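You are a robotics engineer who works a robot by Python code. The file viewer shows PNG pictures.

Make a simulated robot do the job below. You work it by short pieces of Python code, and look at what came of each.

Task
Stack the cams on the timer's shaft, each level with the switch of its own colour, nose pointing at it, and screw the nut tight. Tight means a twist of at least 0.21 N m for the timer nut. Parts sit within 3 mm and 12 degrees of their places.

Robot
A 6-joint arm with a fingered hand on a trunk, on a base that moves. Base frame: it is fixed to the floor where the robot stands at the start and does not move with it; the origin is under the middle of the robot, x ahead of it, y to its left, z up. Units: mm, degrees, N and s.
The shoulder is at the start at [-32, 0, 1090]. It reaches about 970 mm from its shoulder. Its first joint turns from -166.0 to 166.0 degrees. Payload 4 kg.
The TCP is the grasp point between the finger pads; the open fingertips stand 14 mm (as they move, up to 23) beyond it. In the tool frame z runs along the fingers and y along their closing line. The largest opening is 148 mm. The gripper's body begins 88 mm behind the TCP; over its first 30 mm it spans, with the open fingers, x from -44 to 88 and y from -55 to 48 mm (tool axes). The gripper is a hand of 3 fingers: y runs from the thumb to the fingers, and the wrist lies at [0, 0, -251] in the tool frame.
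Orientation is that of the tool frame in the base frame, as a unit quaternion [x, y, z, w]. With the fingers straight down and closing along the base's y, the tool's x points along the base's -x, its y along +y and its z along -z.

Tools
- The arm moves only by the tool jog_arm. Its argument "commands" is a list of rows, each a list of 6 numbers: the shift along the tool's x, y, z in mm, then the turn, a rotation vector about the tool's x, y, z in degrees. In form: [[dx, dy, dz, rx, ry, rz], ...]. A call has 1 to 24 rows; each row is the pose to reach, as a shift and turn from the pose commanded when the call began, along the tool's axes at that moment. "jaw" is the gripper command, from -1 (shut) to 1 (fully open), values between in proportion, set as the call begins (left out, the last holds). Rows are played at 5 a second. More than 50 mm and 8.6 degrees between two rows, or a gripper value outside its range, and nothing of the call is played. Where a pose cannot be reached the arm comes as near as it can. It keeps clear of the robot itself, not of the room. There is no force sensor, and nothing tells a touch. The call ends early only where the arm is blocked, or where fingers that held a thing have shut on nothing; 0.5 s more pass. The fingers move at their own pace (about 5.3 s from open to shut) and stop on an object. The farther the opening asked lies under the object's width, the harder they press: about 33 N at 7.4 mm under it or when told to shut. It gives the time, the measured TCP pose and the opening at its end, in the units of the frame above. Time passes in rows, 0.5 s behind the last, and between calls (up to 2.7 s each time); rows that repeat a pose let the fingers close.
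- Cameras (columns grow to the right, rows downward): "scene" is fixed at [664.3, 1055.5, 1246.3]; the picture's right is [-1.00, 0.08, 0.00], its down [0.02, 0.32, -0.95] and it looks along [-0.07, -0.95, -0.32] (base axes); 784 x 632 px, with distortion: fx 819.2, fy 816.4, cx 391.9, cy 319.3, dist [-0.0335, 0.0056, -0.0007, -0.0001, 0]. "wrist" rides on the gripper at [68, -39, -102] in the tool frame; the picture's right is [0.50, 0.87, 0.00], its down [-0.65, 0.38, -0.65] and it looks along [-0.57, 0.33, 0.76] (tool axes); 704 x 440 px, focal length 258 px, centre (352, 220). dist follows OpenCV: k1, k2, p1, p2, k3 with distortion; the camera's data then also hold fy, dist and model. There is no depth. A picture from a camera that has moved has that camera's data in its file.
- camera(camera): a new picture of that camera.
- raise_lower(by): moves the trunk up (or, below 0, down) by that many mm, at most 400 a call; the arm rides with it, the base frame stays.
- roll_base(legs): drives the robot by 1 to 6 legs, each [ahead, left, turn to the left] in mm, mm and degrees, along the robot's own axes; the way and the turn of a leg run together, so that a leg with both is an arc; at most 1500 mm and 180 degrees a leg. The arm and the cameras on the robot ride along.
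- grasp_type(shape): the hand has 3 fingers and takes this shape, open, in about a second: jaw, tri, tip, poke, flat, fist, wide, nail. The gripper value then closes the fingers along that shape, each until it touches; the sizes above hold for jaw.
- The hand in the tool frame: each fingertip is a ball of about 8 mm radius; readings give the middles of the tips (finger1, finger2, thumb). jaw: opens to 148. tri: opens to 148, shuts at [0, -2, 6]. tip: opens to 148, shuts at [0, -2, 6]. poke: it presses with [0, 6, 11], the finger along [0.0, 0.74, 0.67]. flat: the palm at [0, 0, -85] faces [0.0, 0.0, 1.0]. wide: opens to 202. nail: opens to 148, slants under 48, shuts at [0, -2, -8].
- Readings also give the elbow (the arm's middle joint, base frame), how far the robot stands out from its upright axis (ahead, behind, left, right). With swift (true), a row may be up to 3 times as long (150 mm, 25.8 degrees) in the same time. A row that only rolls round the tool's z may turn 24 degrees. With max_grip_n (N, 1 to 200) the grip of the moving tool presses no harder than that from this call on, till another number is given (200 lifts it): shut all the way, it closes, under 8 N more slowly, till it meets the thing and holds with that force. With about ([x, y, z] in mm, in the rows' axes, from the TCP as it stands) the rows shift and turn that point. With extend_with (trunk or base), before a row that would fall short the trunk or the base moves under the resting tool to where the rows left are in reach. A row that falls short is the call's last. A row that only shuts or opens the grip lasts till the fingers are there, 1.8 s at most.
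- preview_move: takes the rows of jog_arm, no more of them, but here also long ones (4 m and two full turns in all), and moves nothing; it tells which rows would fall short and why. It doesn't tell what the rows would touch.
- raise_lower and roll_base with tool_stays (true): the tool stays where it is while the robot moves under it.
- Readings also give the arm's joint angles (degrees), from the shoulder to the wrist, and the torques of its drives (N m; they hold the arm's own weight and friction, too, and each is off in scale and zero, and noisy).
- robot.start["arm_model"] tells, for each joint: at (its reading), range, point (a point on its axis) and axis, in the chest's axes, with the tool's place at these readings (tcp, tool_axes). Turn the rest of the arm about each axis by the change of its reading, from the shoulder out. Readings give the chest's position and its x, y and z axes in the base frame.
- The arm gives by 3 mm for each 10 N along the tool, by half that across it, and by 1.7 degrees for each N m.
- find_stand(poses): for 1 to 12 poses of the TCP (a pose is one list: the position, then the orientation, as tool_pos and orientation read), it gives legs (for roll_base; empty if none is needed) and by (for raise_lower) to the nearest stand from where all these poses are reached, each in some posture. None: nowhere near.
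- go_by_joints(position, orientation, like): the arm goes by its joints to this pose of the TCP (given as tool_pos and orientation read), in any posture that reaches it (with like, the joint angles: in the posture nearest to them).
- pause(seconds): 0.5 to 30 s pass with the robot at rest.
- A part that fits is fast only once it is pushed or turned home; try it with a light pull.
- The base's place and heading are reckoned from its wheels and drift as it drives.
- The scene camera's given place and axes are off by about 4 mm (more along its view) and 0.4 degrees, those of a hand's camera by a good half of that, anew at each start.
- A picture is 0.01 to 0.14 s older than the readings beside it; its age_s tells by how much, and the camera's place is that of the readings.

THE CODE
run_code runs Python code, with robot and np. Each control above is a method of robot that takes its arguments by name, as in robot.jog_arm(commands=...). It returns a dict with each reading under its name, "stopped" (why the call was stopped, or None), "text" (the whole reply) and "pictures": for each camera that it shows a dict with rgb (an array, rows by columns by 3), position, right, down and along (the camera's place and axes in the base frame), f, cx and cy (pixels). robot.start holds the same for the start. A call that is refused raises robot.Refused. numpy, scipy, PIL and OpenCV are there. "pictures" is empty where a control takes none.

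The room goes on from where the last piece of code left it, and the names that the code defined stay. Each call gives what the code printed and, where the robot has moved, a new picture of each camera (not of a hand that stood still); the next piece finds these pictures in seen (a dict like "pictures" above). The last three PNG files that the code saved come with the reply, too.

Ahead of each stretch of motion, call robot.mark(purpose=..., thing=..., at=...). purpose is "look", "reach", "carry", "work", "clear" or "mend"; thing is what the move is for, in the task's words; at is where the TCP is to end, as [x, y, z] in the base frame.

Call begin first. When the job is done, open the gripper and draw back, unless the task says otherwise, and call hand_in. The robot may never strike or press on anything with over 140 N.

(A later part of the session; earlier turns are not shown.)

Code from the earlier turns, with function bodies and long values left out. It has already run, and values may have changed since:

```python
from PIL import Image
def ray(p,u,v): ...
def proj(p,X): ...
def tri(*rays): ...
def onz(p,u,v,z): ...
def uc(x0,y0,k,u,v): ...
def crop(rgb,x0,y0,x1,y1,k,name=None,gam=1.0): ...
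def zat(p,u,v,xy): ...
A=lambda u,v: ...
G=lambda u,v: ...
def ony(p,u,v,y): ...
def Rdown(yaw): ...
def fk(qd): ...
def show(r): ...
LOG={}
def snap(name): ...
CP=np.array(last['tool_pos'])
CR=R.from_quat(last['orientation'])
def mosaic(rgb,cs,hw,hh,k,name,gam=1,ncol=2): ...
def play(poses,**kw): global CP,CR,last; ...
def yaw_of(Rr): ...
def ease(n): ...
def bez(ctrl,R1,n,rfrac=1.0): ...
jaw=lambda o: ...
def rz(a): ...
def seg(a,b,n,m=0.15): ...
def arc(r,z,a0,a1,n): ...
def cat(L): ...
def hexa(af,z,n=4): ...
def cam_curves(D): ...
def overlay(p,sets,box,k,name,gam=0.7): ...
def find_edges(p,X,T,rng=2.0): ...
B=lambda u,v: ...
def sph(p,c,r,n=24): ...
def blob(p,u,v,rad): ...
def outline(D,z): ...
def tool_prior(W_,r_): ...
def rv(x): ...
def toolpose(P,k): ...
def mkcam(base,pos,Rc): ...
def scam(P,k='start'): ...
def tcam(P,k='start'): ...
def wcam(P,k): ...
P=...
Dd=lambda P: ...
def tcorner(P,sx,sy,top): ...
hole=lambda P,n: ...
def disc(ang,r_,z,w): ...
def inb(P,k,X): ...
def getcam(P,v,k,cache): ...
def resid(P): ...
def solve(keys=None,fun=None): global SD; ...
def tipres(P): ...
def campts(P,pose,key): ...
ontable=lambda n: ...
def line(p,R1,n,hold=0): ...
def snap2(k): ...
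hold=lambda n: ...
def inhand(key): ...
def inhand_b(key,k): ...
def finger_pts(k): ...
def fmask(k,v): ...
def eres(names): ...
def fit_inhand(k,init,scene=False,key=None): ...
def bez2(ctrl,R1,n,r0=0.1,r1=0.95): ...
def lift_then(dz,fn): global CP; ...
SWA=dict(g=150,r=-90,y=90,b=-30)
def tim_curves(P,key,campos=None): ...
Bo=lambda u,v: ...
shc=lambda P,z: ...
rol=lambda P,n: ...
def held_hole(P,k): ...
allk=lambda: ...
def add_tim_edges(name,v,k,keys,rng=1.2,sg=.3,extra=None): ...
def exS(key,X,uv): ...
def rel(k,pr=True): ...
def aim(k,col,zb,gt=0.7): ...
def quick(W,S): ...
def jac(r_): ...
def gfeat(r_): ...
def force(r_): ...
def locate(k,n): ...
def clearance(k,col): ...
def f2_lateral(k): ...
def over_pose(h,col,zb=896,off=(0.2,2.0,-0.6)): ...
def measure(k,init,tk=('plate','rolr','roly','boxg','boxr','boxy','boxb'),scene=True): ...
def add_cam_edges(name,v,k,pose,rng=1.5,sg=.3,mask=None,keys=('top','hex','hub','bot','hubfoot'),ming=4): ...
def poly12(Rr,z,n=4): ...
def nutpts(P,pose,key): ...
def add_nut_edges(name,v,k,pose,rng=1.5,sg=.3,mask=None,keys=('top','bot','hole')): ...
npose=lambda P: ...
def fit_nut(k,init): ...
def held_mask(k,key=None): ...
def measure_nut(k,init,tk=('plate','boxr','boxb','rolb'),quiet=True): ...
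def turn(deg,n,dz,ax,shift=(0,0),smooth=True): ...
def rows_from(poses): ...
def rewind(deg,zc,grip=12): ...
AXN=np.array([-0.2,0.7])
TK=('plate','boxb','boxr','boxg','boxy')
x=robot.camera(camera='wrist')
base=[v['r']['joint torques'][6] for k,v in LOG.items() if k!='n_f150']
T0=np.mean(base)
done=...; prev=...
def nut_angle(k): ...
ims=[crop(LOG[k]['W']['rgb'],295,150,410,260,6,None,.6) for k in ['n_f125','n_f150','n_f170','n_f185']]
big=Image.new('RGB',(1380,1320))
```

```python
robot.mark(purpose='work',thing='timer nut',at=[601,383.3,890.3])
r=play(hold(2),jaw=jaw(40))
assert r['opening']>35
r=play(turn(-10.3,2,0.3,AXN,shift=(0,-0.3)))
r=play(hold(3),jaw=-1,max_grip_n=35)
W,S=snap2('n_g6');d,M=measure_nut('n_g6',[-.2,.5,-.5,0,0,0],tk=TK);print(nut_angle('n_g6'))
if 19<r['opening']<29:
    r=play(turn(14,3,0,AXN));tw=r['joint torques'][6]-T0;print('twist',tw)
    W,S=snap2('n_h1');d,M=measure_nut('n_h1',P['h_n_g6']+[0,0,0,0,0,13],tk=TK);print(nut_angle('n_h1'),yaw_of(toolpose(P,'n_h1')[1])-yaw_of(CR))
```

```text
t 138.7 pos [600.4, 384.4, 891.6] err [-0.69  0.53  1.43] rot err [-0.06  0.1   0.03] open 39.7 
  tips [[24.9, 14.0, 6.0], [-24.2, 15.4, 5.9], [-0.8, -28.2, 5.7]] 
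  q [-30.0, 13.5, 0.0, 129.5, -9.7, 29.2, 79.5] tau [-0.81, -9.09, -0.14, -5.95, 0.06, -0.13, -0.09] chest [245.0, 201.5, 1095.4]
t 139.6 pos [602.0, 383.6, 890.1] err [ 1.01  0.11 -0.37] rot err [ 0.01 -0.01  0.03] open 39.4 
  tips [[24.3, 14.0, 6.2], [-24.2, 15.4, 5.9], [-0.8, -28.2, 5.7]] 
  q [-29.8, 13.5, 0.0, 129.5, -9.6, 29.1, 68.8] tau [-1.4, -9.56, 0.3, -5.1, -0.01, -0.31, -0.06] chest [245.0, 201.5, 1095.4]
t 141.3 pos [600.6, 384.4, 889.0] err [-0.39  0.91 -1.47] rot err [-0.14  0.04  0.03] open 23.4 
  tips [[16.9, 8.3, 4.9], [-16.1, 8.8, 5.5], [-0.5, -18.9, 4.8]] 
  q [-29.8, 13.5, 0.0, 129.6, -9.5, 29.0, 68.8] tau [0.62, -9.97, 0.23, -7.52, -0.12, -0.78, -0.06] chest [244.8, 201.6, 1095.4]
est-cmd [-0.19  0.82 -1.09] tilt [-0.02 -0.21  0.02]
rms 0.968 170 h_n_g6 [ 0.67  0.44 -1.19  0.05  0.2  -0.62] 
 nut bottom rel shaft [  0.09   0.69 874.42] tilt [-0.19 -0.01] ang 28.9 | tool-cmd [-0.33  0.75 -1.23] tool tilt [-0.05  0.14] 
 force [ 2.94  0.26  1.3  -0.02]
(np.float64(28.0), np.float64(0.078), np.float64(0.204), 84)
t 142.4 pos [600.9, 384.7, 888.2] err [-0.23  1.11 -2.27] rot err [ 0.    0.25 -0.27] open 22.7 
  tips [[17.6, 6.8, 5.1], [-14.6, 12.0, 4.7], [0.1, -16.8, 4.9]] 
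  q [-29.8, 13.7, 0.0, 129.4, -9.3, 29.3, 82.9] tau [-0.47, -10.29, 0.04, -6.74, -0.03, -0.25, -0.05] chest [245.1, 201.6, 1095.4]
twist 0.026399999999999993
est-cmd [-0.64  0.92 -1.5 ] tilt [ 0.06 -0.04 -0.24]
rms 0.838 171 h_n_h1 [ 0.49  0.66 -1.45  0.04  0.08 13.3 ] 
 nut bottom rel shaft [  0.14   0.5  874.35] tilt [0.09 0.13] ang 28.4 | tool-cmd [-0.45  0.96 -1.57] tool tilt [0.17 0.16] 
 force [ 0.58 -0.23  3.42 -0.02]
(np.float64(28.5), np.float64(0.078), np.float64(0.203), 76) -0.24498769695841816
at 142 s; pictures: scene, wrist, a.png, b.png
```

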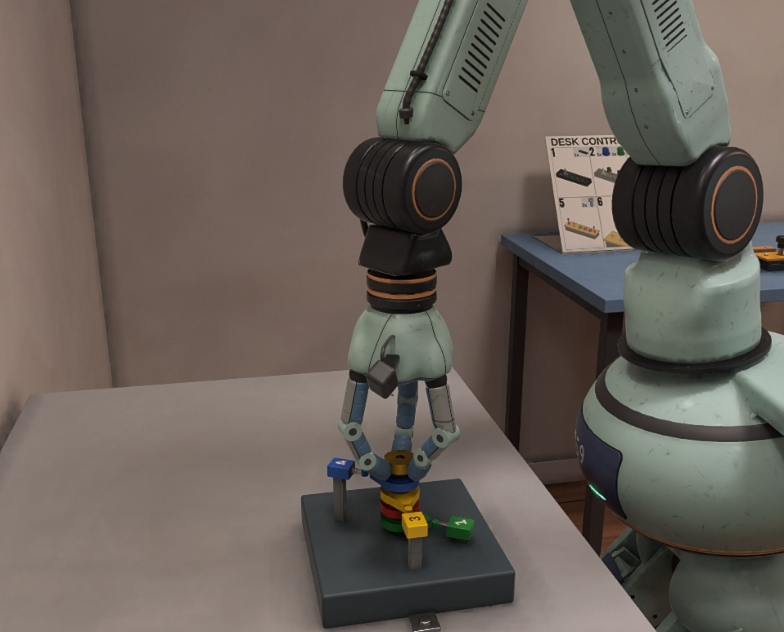

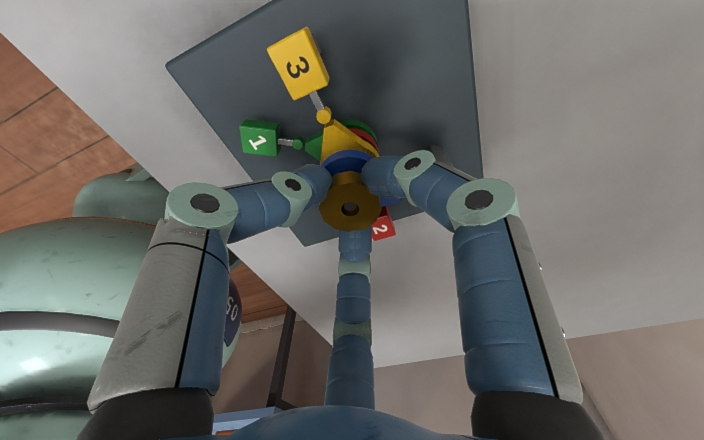

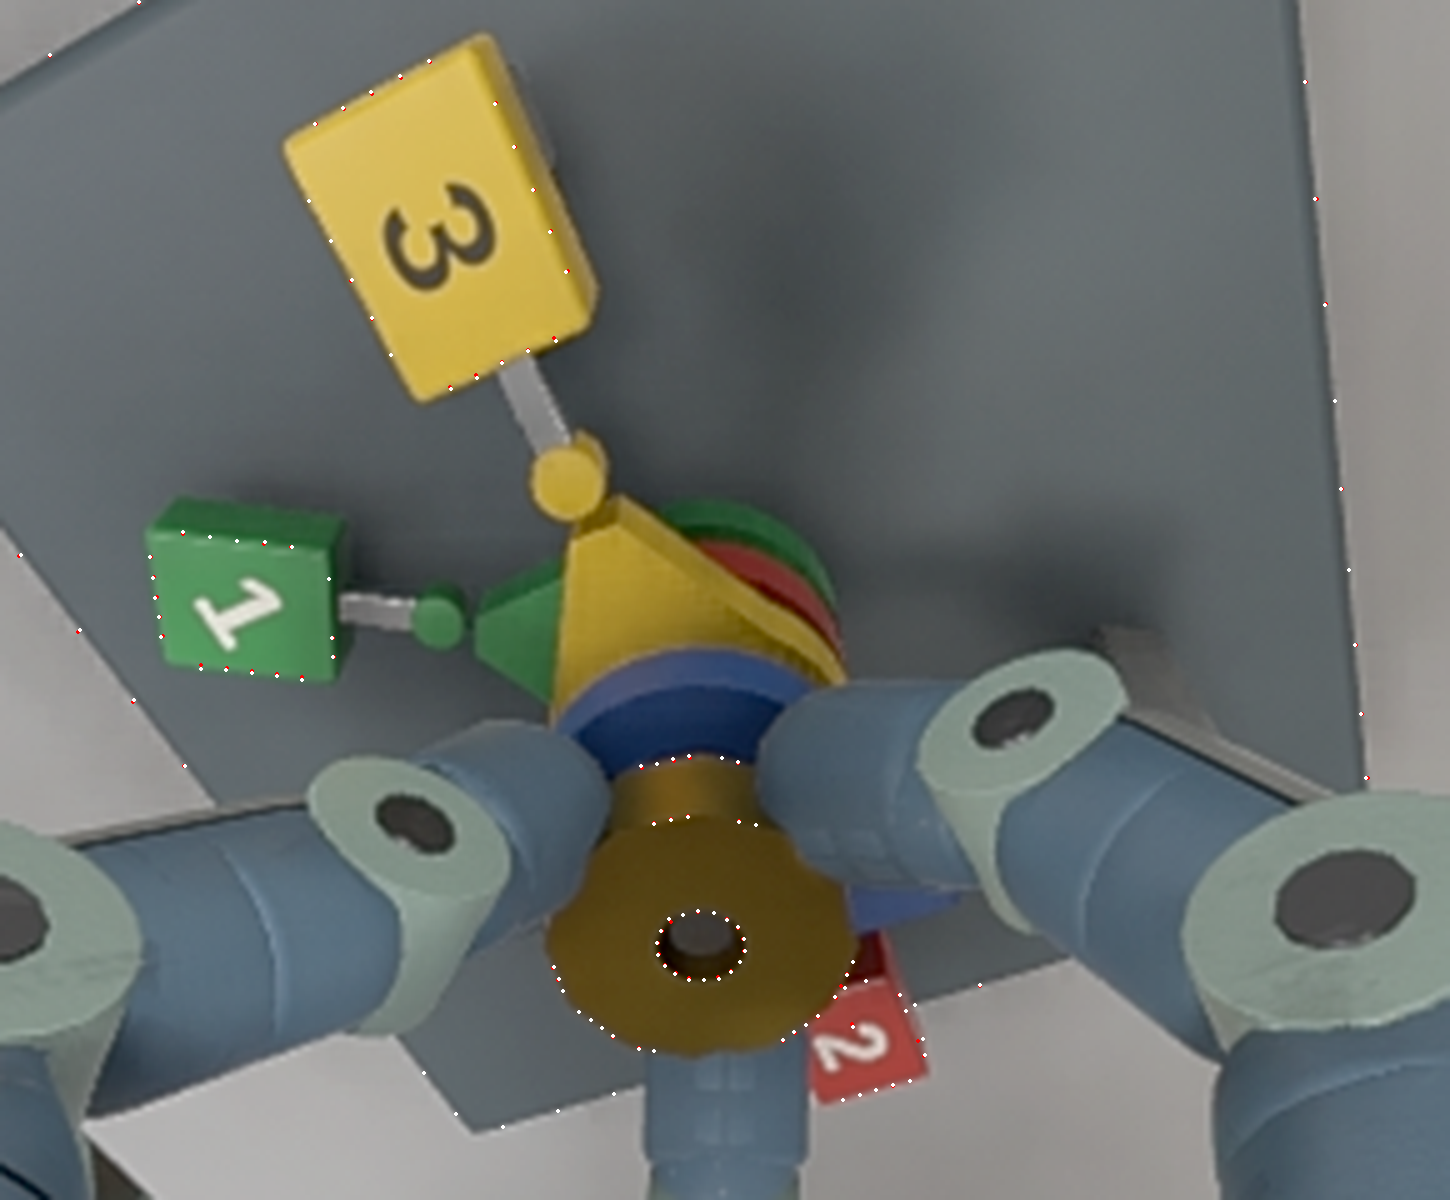

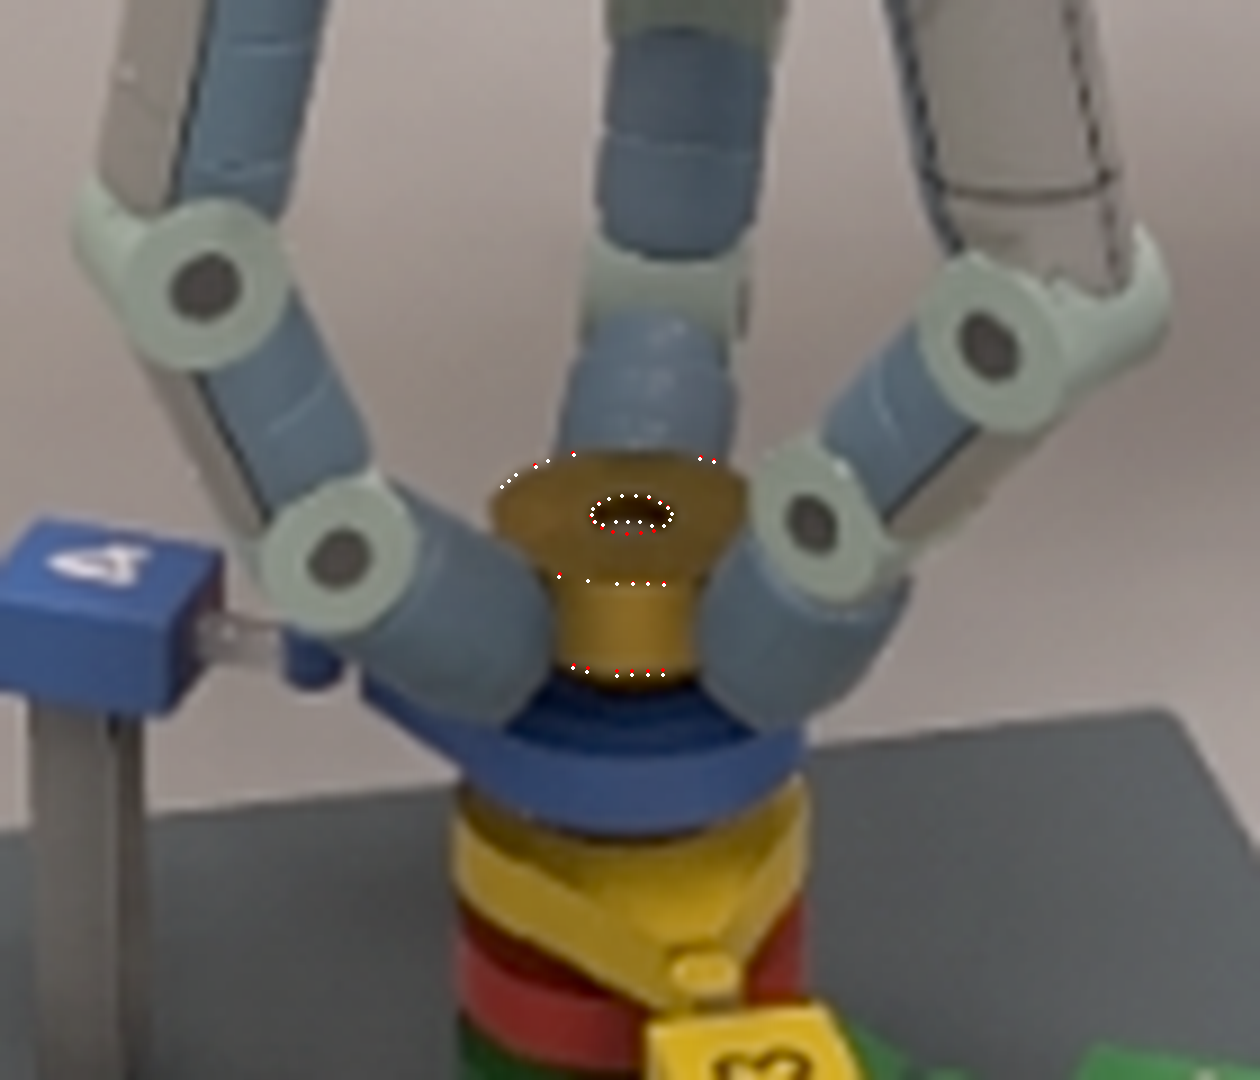

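```python
for i,a in enumerate((12,8)):
    r=play(turn(a,2,0,AXN));tw=r['joint torques'][6]-T0;f=force(r);print('twist',tw,f)
    k='n_h%d'%(i+2);W,S=snap2(k)
    if tw>0.34 or np.linalg.norm(f[:2])>10: break
d,M=measure_nut(k,[0,0.5,-1,0,0,0],tk=TK);print(nut_angle(k),yaw_of(toolpose(P,k)[1])-yaw_of(CR))
```

```text
t 143.3 pos [601.4, 385.2, 888.0] err [ 0.13  1.55 -2.47] rot err [ 0.1  -0.08  0.31] open 22.6 
  tips [[17.9, 3.1, 5.7], [-13.5, 13.6, 4.6], [0.1, -16.8, 4.9]] 
  q [-30.0, 13.7, 0.0, 129.5, -9.8, 29.0, 95.0] tau [1.12, -10.06, -0.02, -6.35, 0.06, 0.37, 0.1] chest [244.9, 201.8, 1095.4]
twist 0.1764 [-0.67 -2.4   4.92 -0.19]
est-cmd [-0.4   1.31 -2.33] tilt [ 0.08 -0.31  0.31]
t 144.2 pos [601.5, 386.1, 888.8] err [ 0.13  2.42 -1.67] rot err [-0.    0.25  1.05] open 22.6 
  tips [[17.9, 3.1, 5.7], [-12.9, 15.2, 5.3], [0.1, -16.8, 4.9]] 
  q [-29.9, 13.8, 0.0, 129.2, -9.4, 29.4, 101.8] tau [1.28, -10.91, -0.09, -6.28, 0.23, 0.68, 0.41] chest [245.2, 201.9, 1095.4]
twist 0.48639999999999994 [-1.33 -3.62  7.52 -0.49]
est-cmd [ 0.16  1.7  -1.78] tilt [-0.   -0.09  1.02]
rms 0.79 166 h_n_h3 [-0.62  1.04 -1.45 -0.43  0.12  2.13] 
 nut bottom rel shaft [  0.19   0.64 874.43] tilt [ 0.24 -0.3 ] ang 28.4 | tool-cmd [ 0.31  1.99 -1.49] tool tilt [0.16 0.14] 
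 force [-1.33 -3.62  7.52 -0.49]
(np.float64(28.0), np.float64(0.044), np.float64(0.2), 78) 0.9529142826849011
at 144 s; pictures: scene, wrist, a.png, b.png
```

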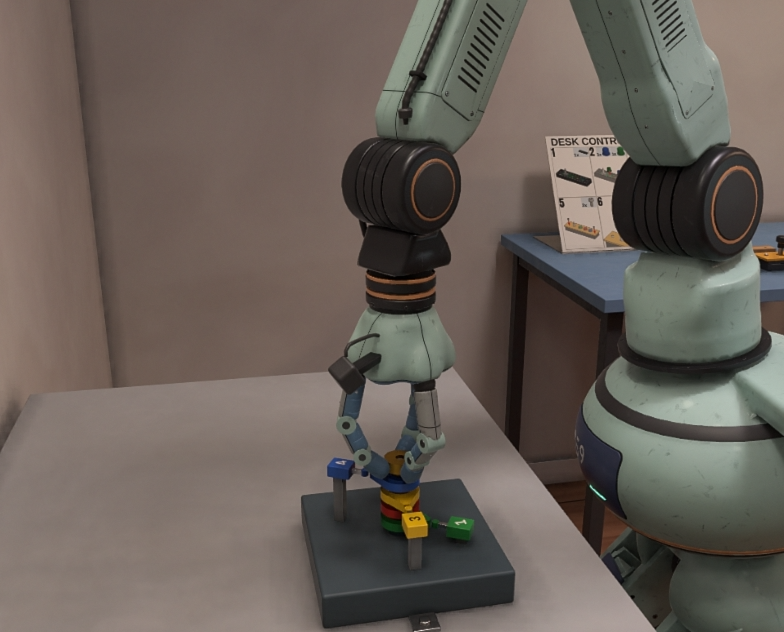

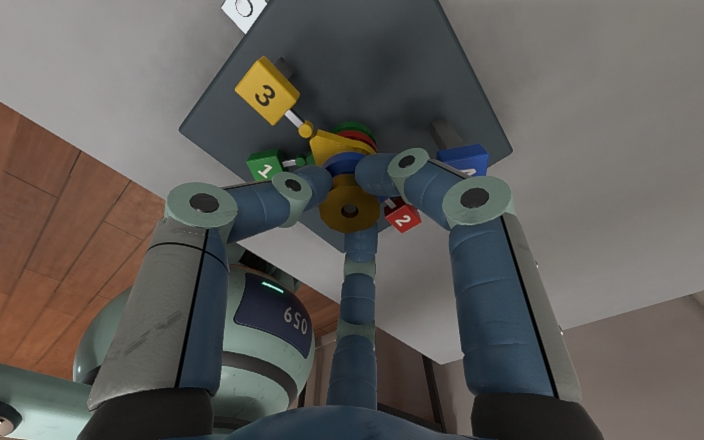

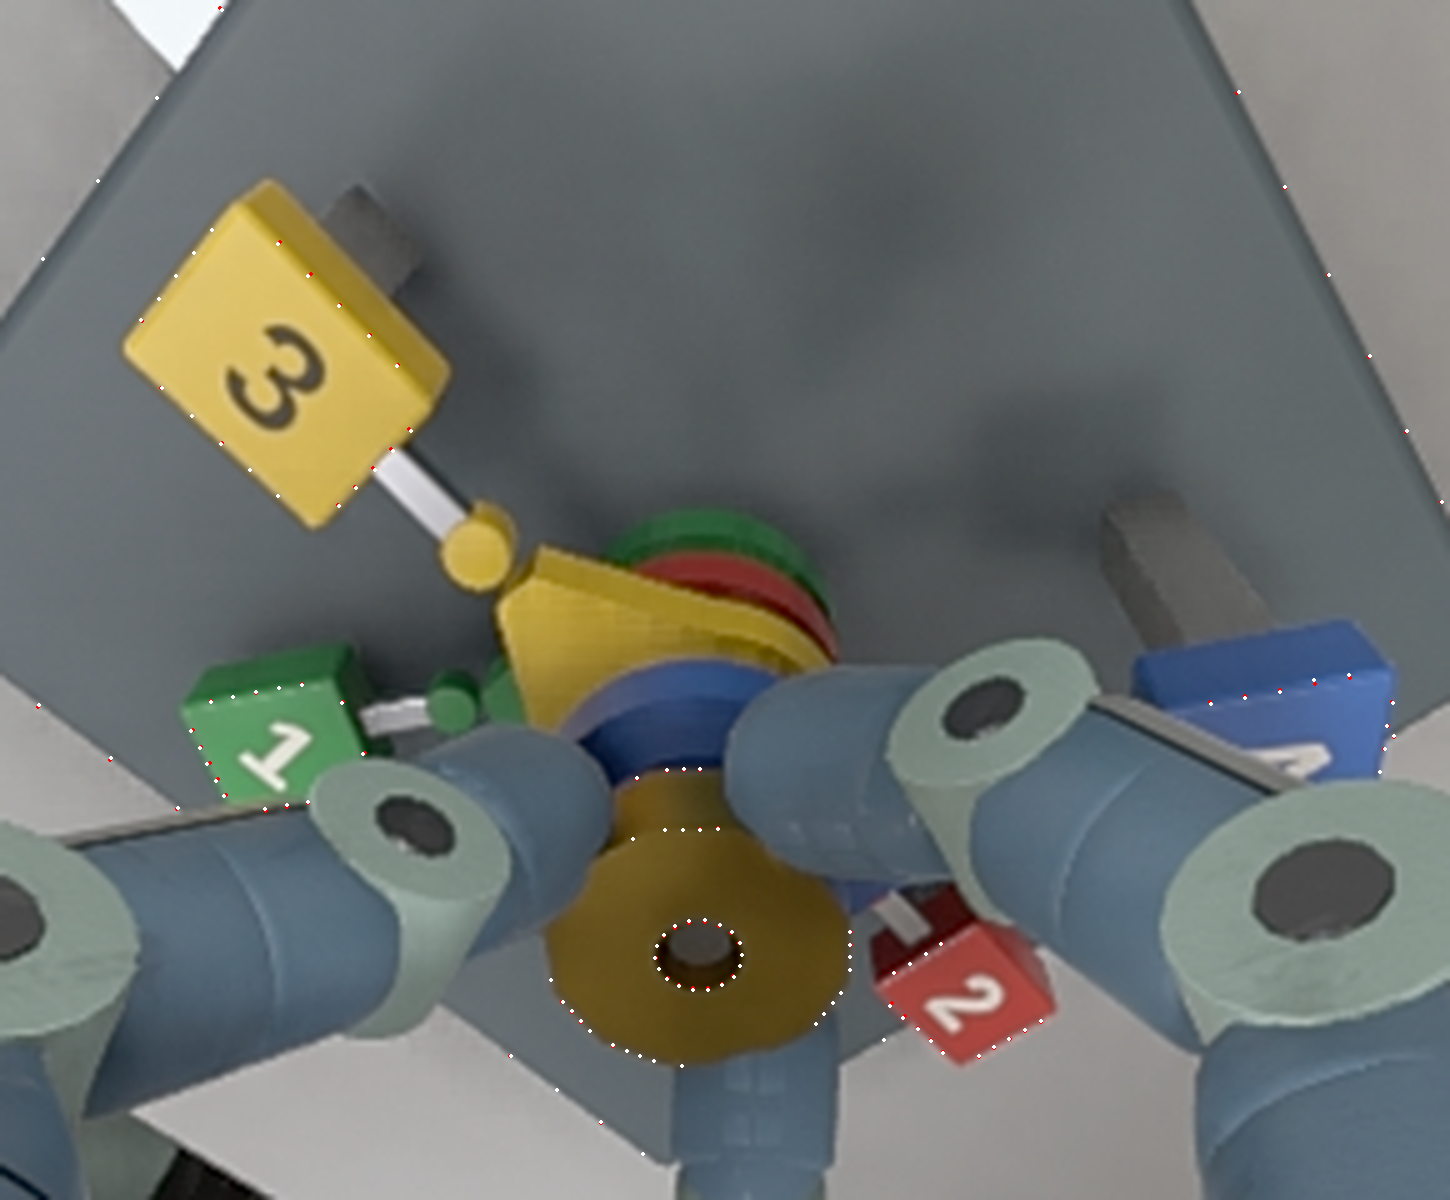

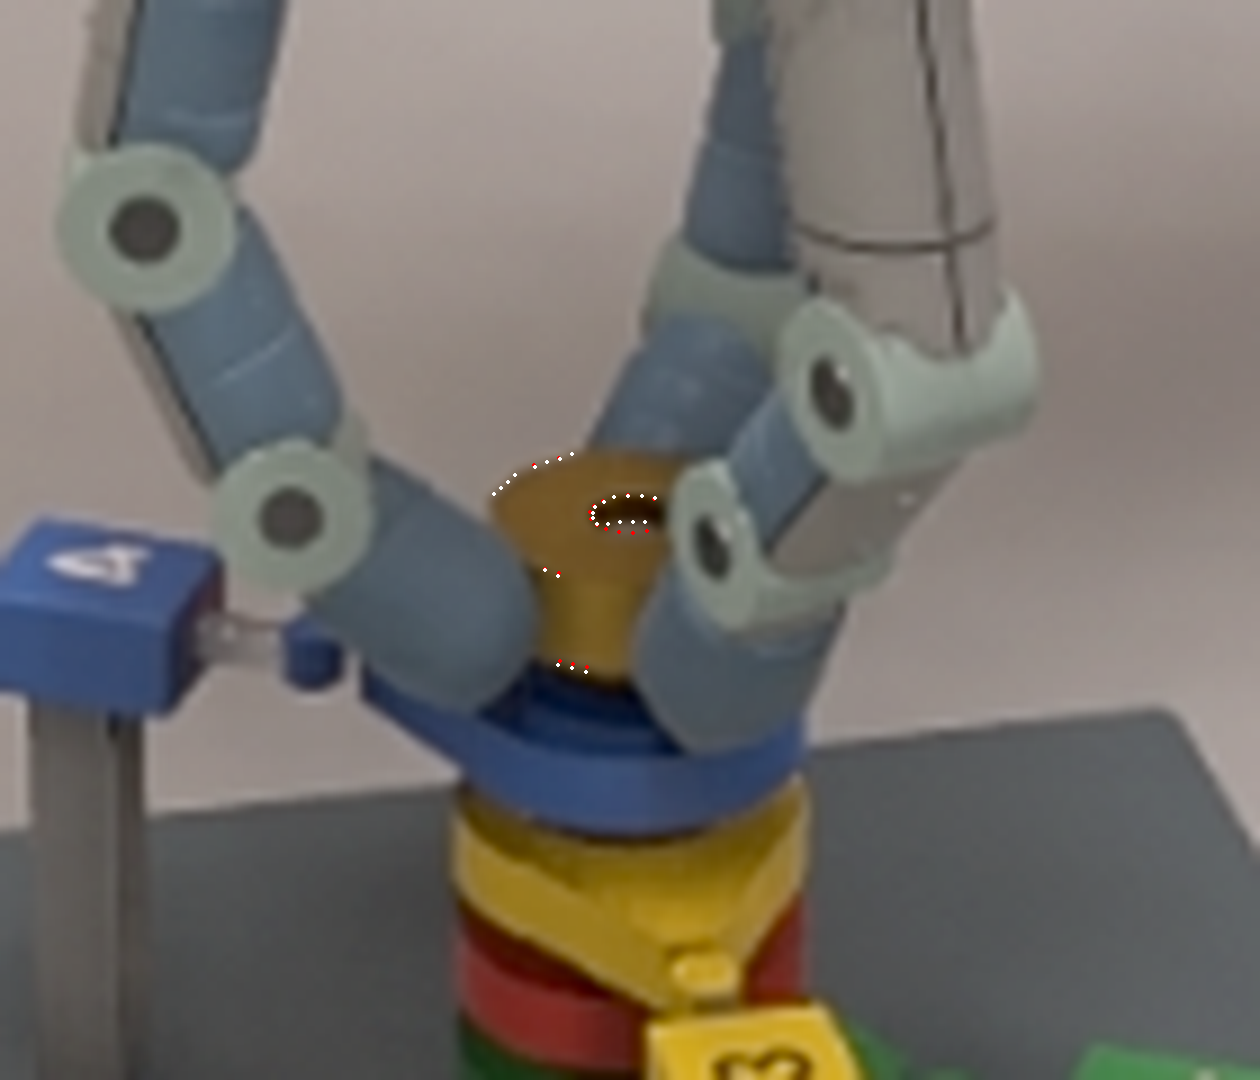

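```python
robot.mark(purpose='clear',thing='timer nut',at=[601,383.7,990])
r=play(hold(2),jaw=jaw(44))
assert r['opening']>36
r=play([(CP+[0,0,d],CR) for d in (5,16,35,58,80,94,100)],jaw=jaw(90))
W,S=snap2('end')
for rng in (2.5,1.5,1.2):
    cW,sW=add_tim_edges('timW_end','W','end',['plate','boxg','boxr','boxy','boxb','roly','rolb'],rng=rng)
    solve(['T_end'],lambda Q:np.r_[eres(('timW_end',))(Q),Q['T_end']/[.8,.8,.8,.15,.15,.15]])
cW=wcam(P,'end');cS=scam(P,'end');Dv=Dd(P);sw=[];ss=[]
for i,n in enumerate('gryb'):
    X=outline(Dv,Dv['t'])[0][44:63]@rz(P['tim'][2]+SWA[n]).T+shc(P,821.2+14*i);sw.append((proj(cW,X),'white'));ss.append((proj(cS,X),'white'))
overlay(cW,sw,(265,50,450,180),7,'a.png');overlay(cS,ss,(320,435,485,560),8,'b.png');print(nut_angle('end'))
```

```text
t 145.7 pos [600.9, 383.5, 891.9] err [-0.47 -0.18  1.43] rot err [-0.09  0.11 -0.01] open 45.5 
  tips [[26.3, 13.9, 6.1], [-25.8, 15.5, 5.1], [0.1, -30.4, 5.0]] 
  q [-29.8, 13.5, 0.0, 129.3, -9.4, 29.5, 102.6] tau [-0.42, -9.14, -0.34, -5.94, 0.05, -0.17, -0.13] chest [245.0, 201.5, 1095.4]
t 147.8 pos [601.3, 384.8, 990.5] err [-0.07  1.12  0.03] rot err [-0.09  0.11 -0.01] open 89.4 
  tips [[45.1, 26.0, 5.8], [-46.4, 25.2, 6.5], [0.3, -52.4, 5.5]] 
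  q [-31.3, 1.4, 0.0, 124.5, -6.6, 46.4, 100.5] tau [-0.27, -7.36, 0.12, -7.13, 0.04, -0.15, -0.12] chest [245.0, 201.5, 1095.4]
est-cmd [-0.8   1.04  0.19] tilt [-0.04 -0.13  0.03]
rms 1.288 151
rms 1.072 152
rms 0.819 152
(np.float64(28.5), np.float64(0.05), np.float64(0.206), 148)
at 148 s; pictures: scene, wrist, a.png, b.png
```

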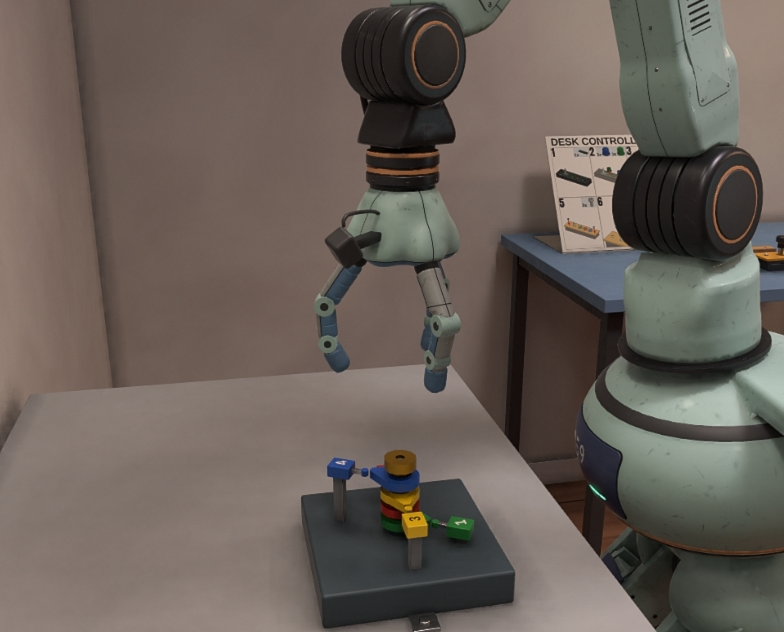

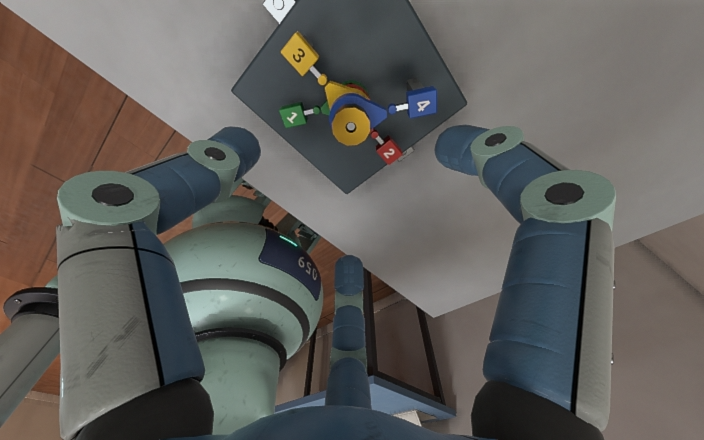

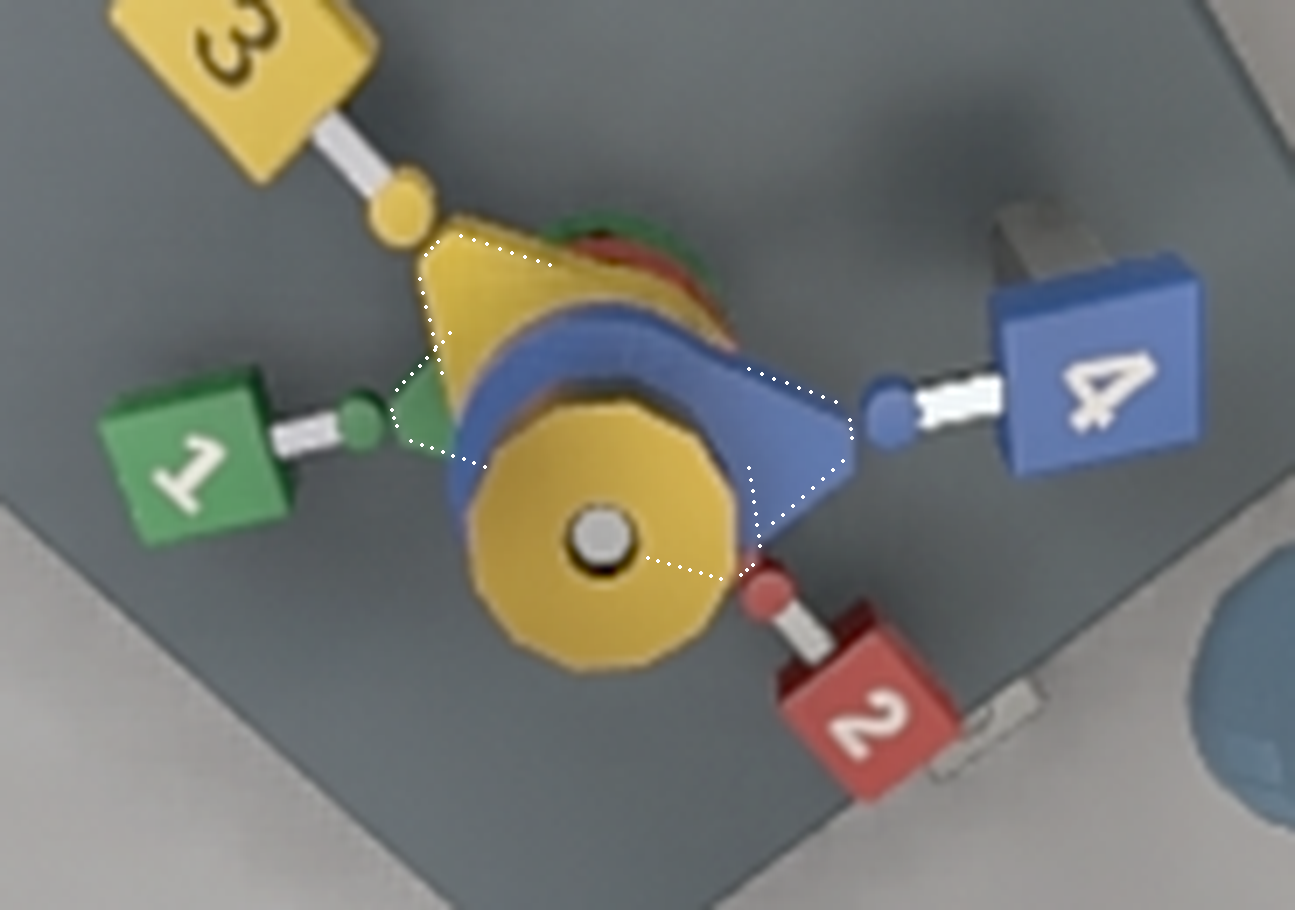

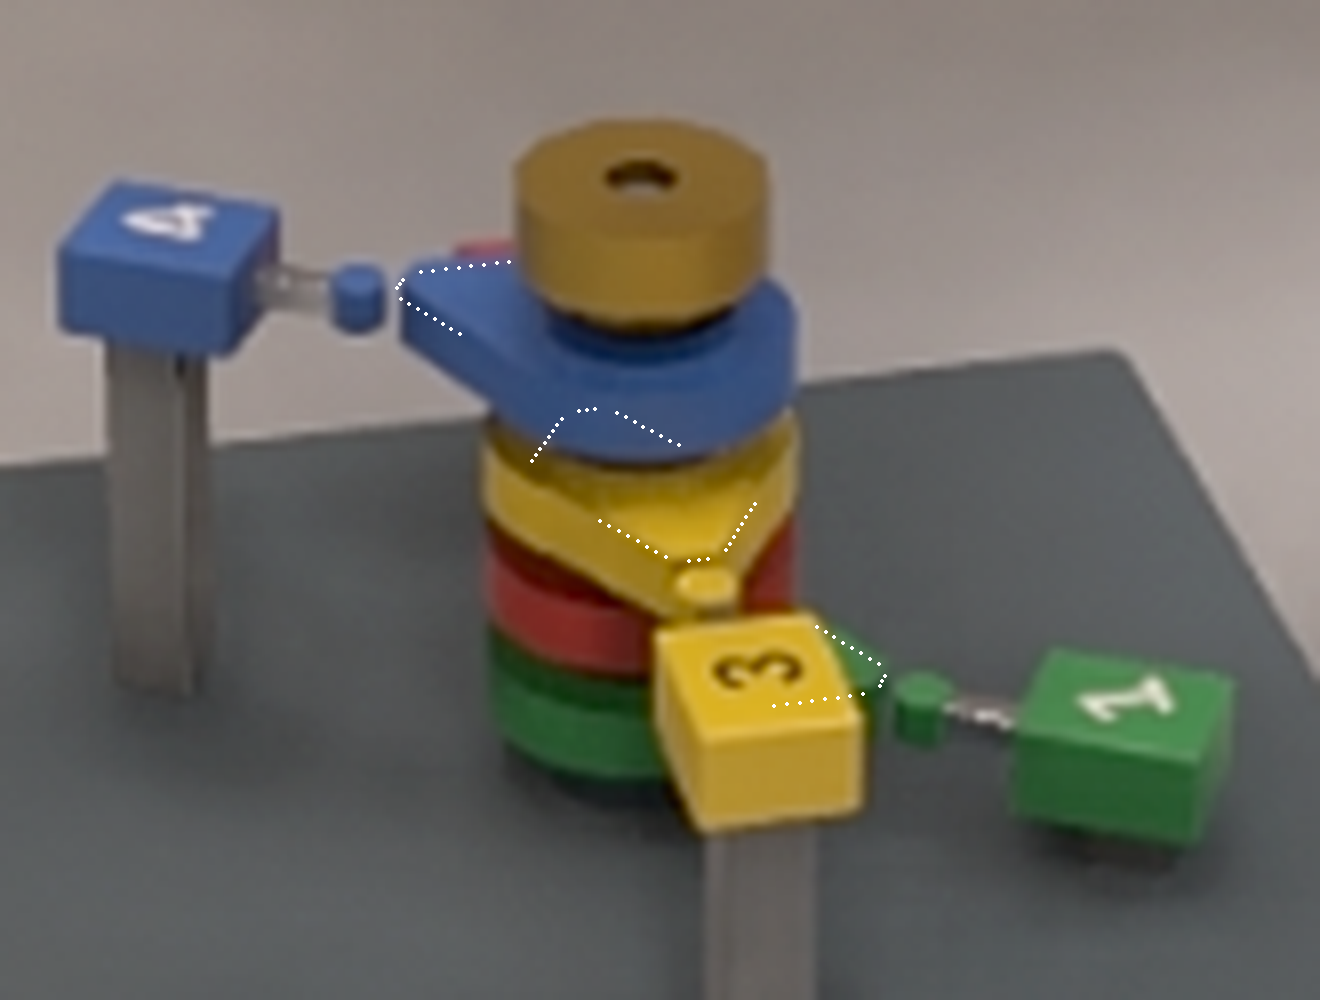

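Request:
hand_in()

```text
Handed in.
```

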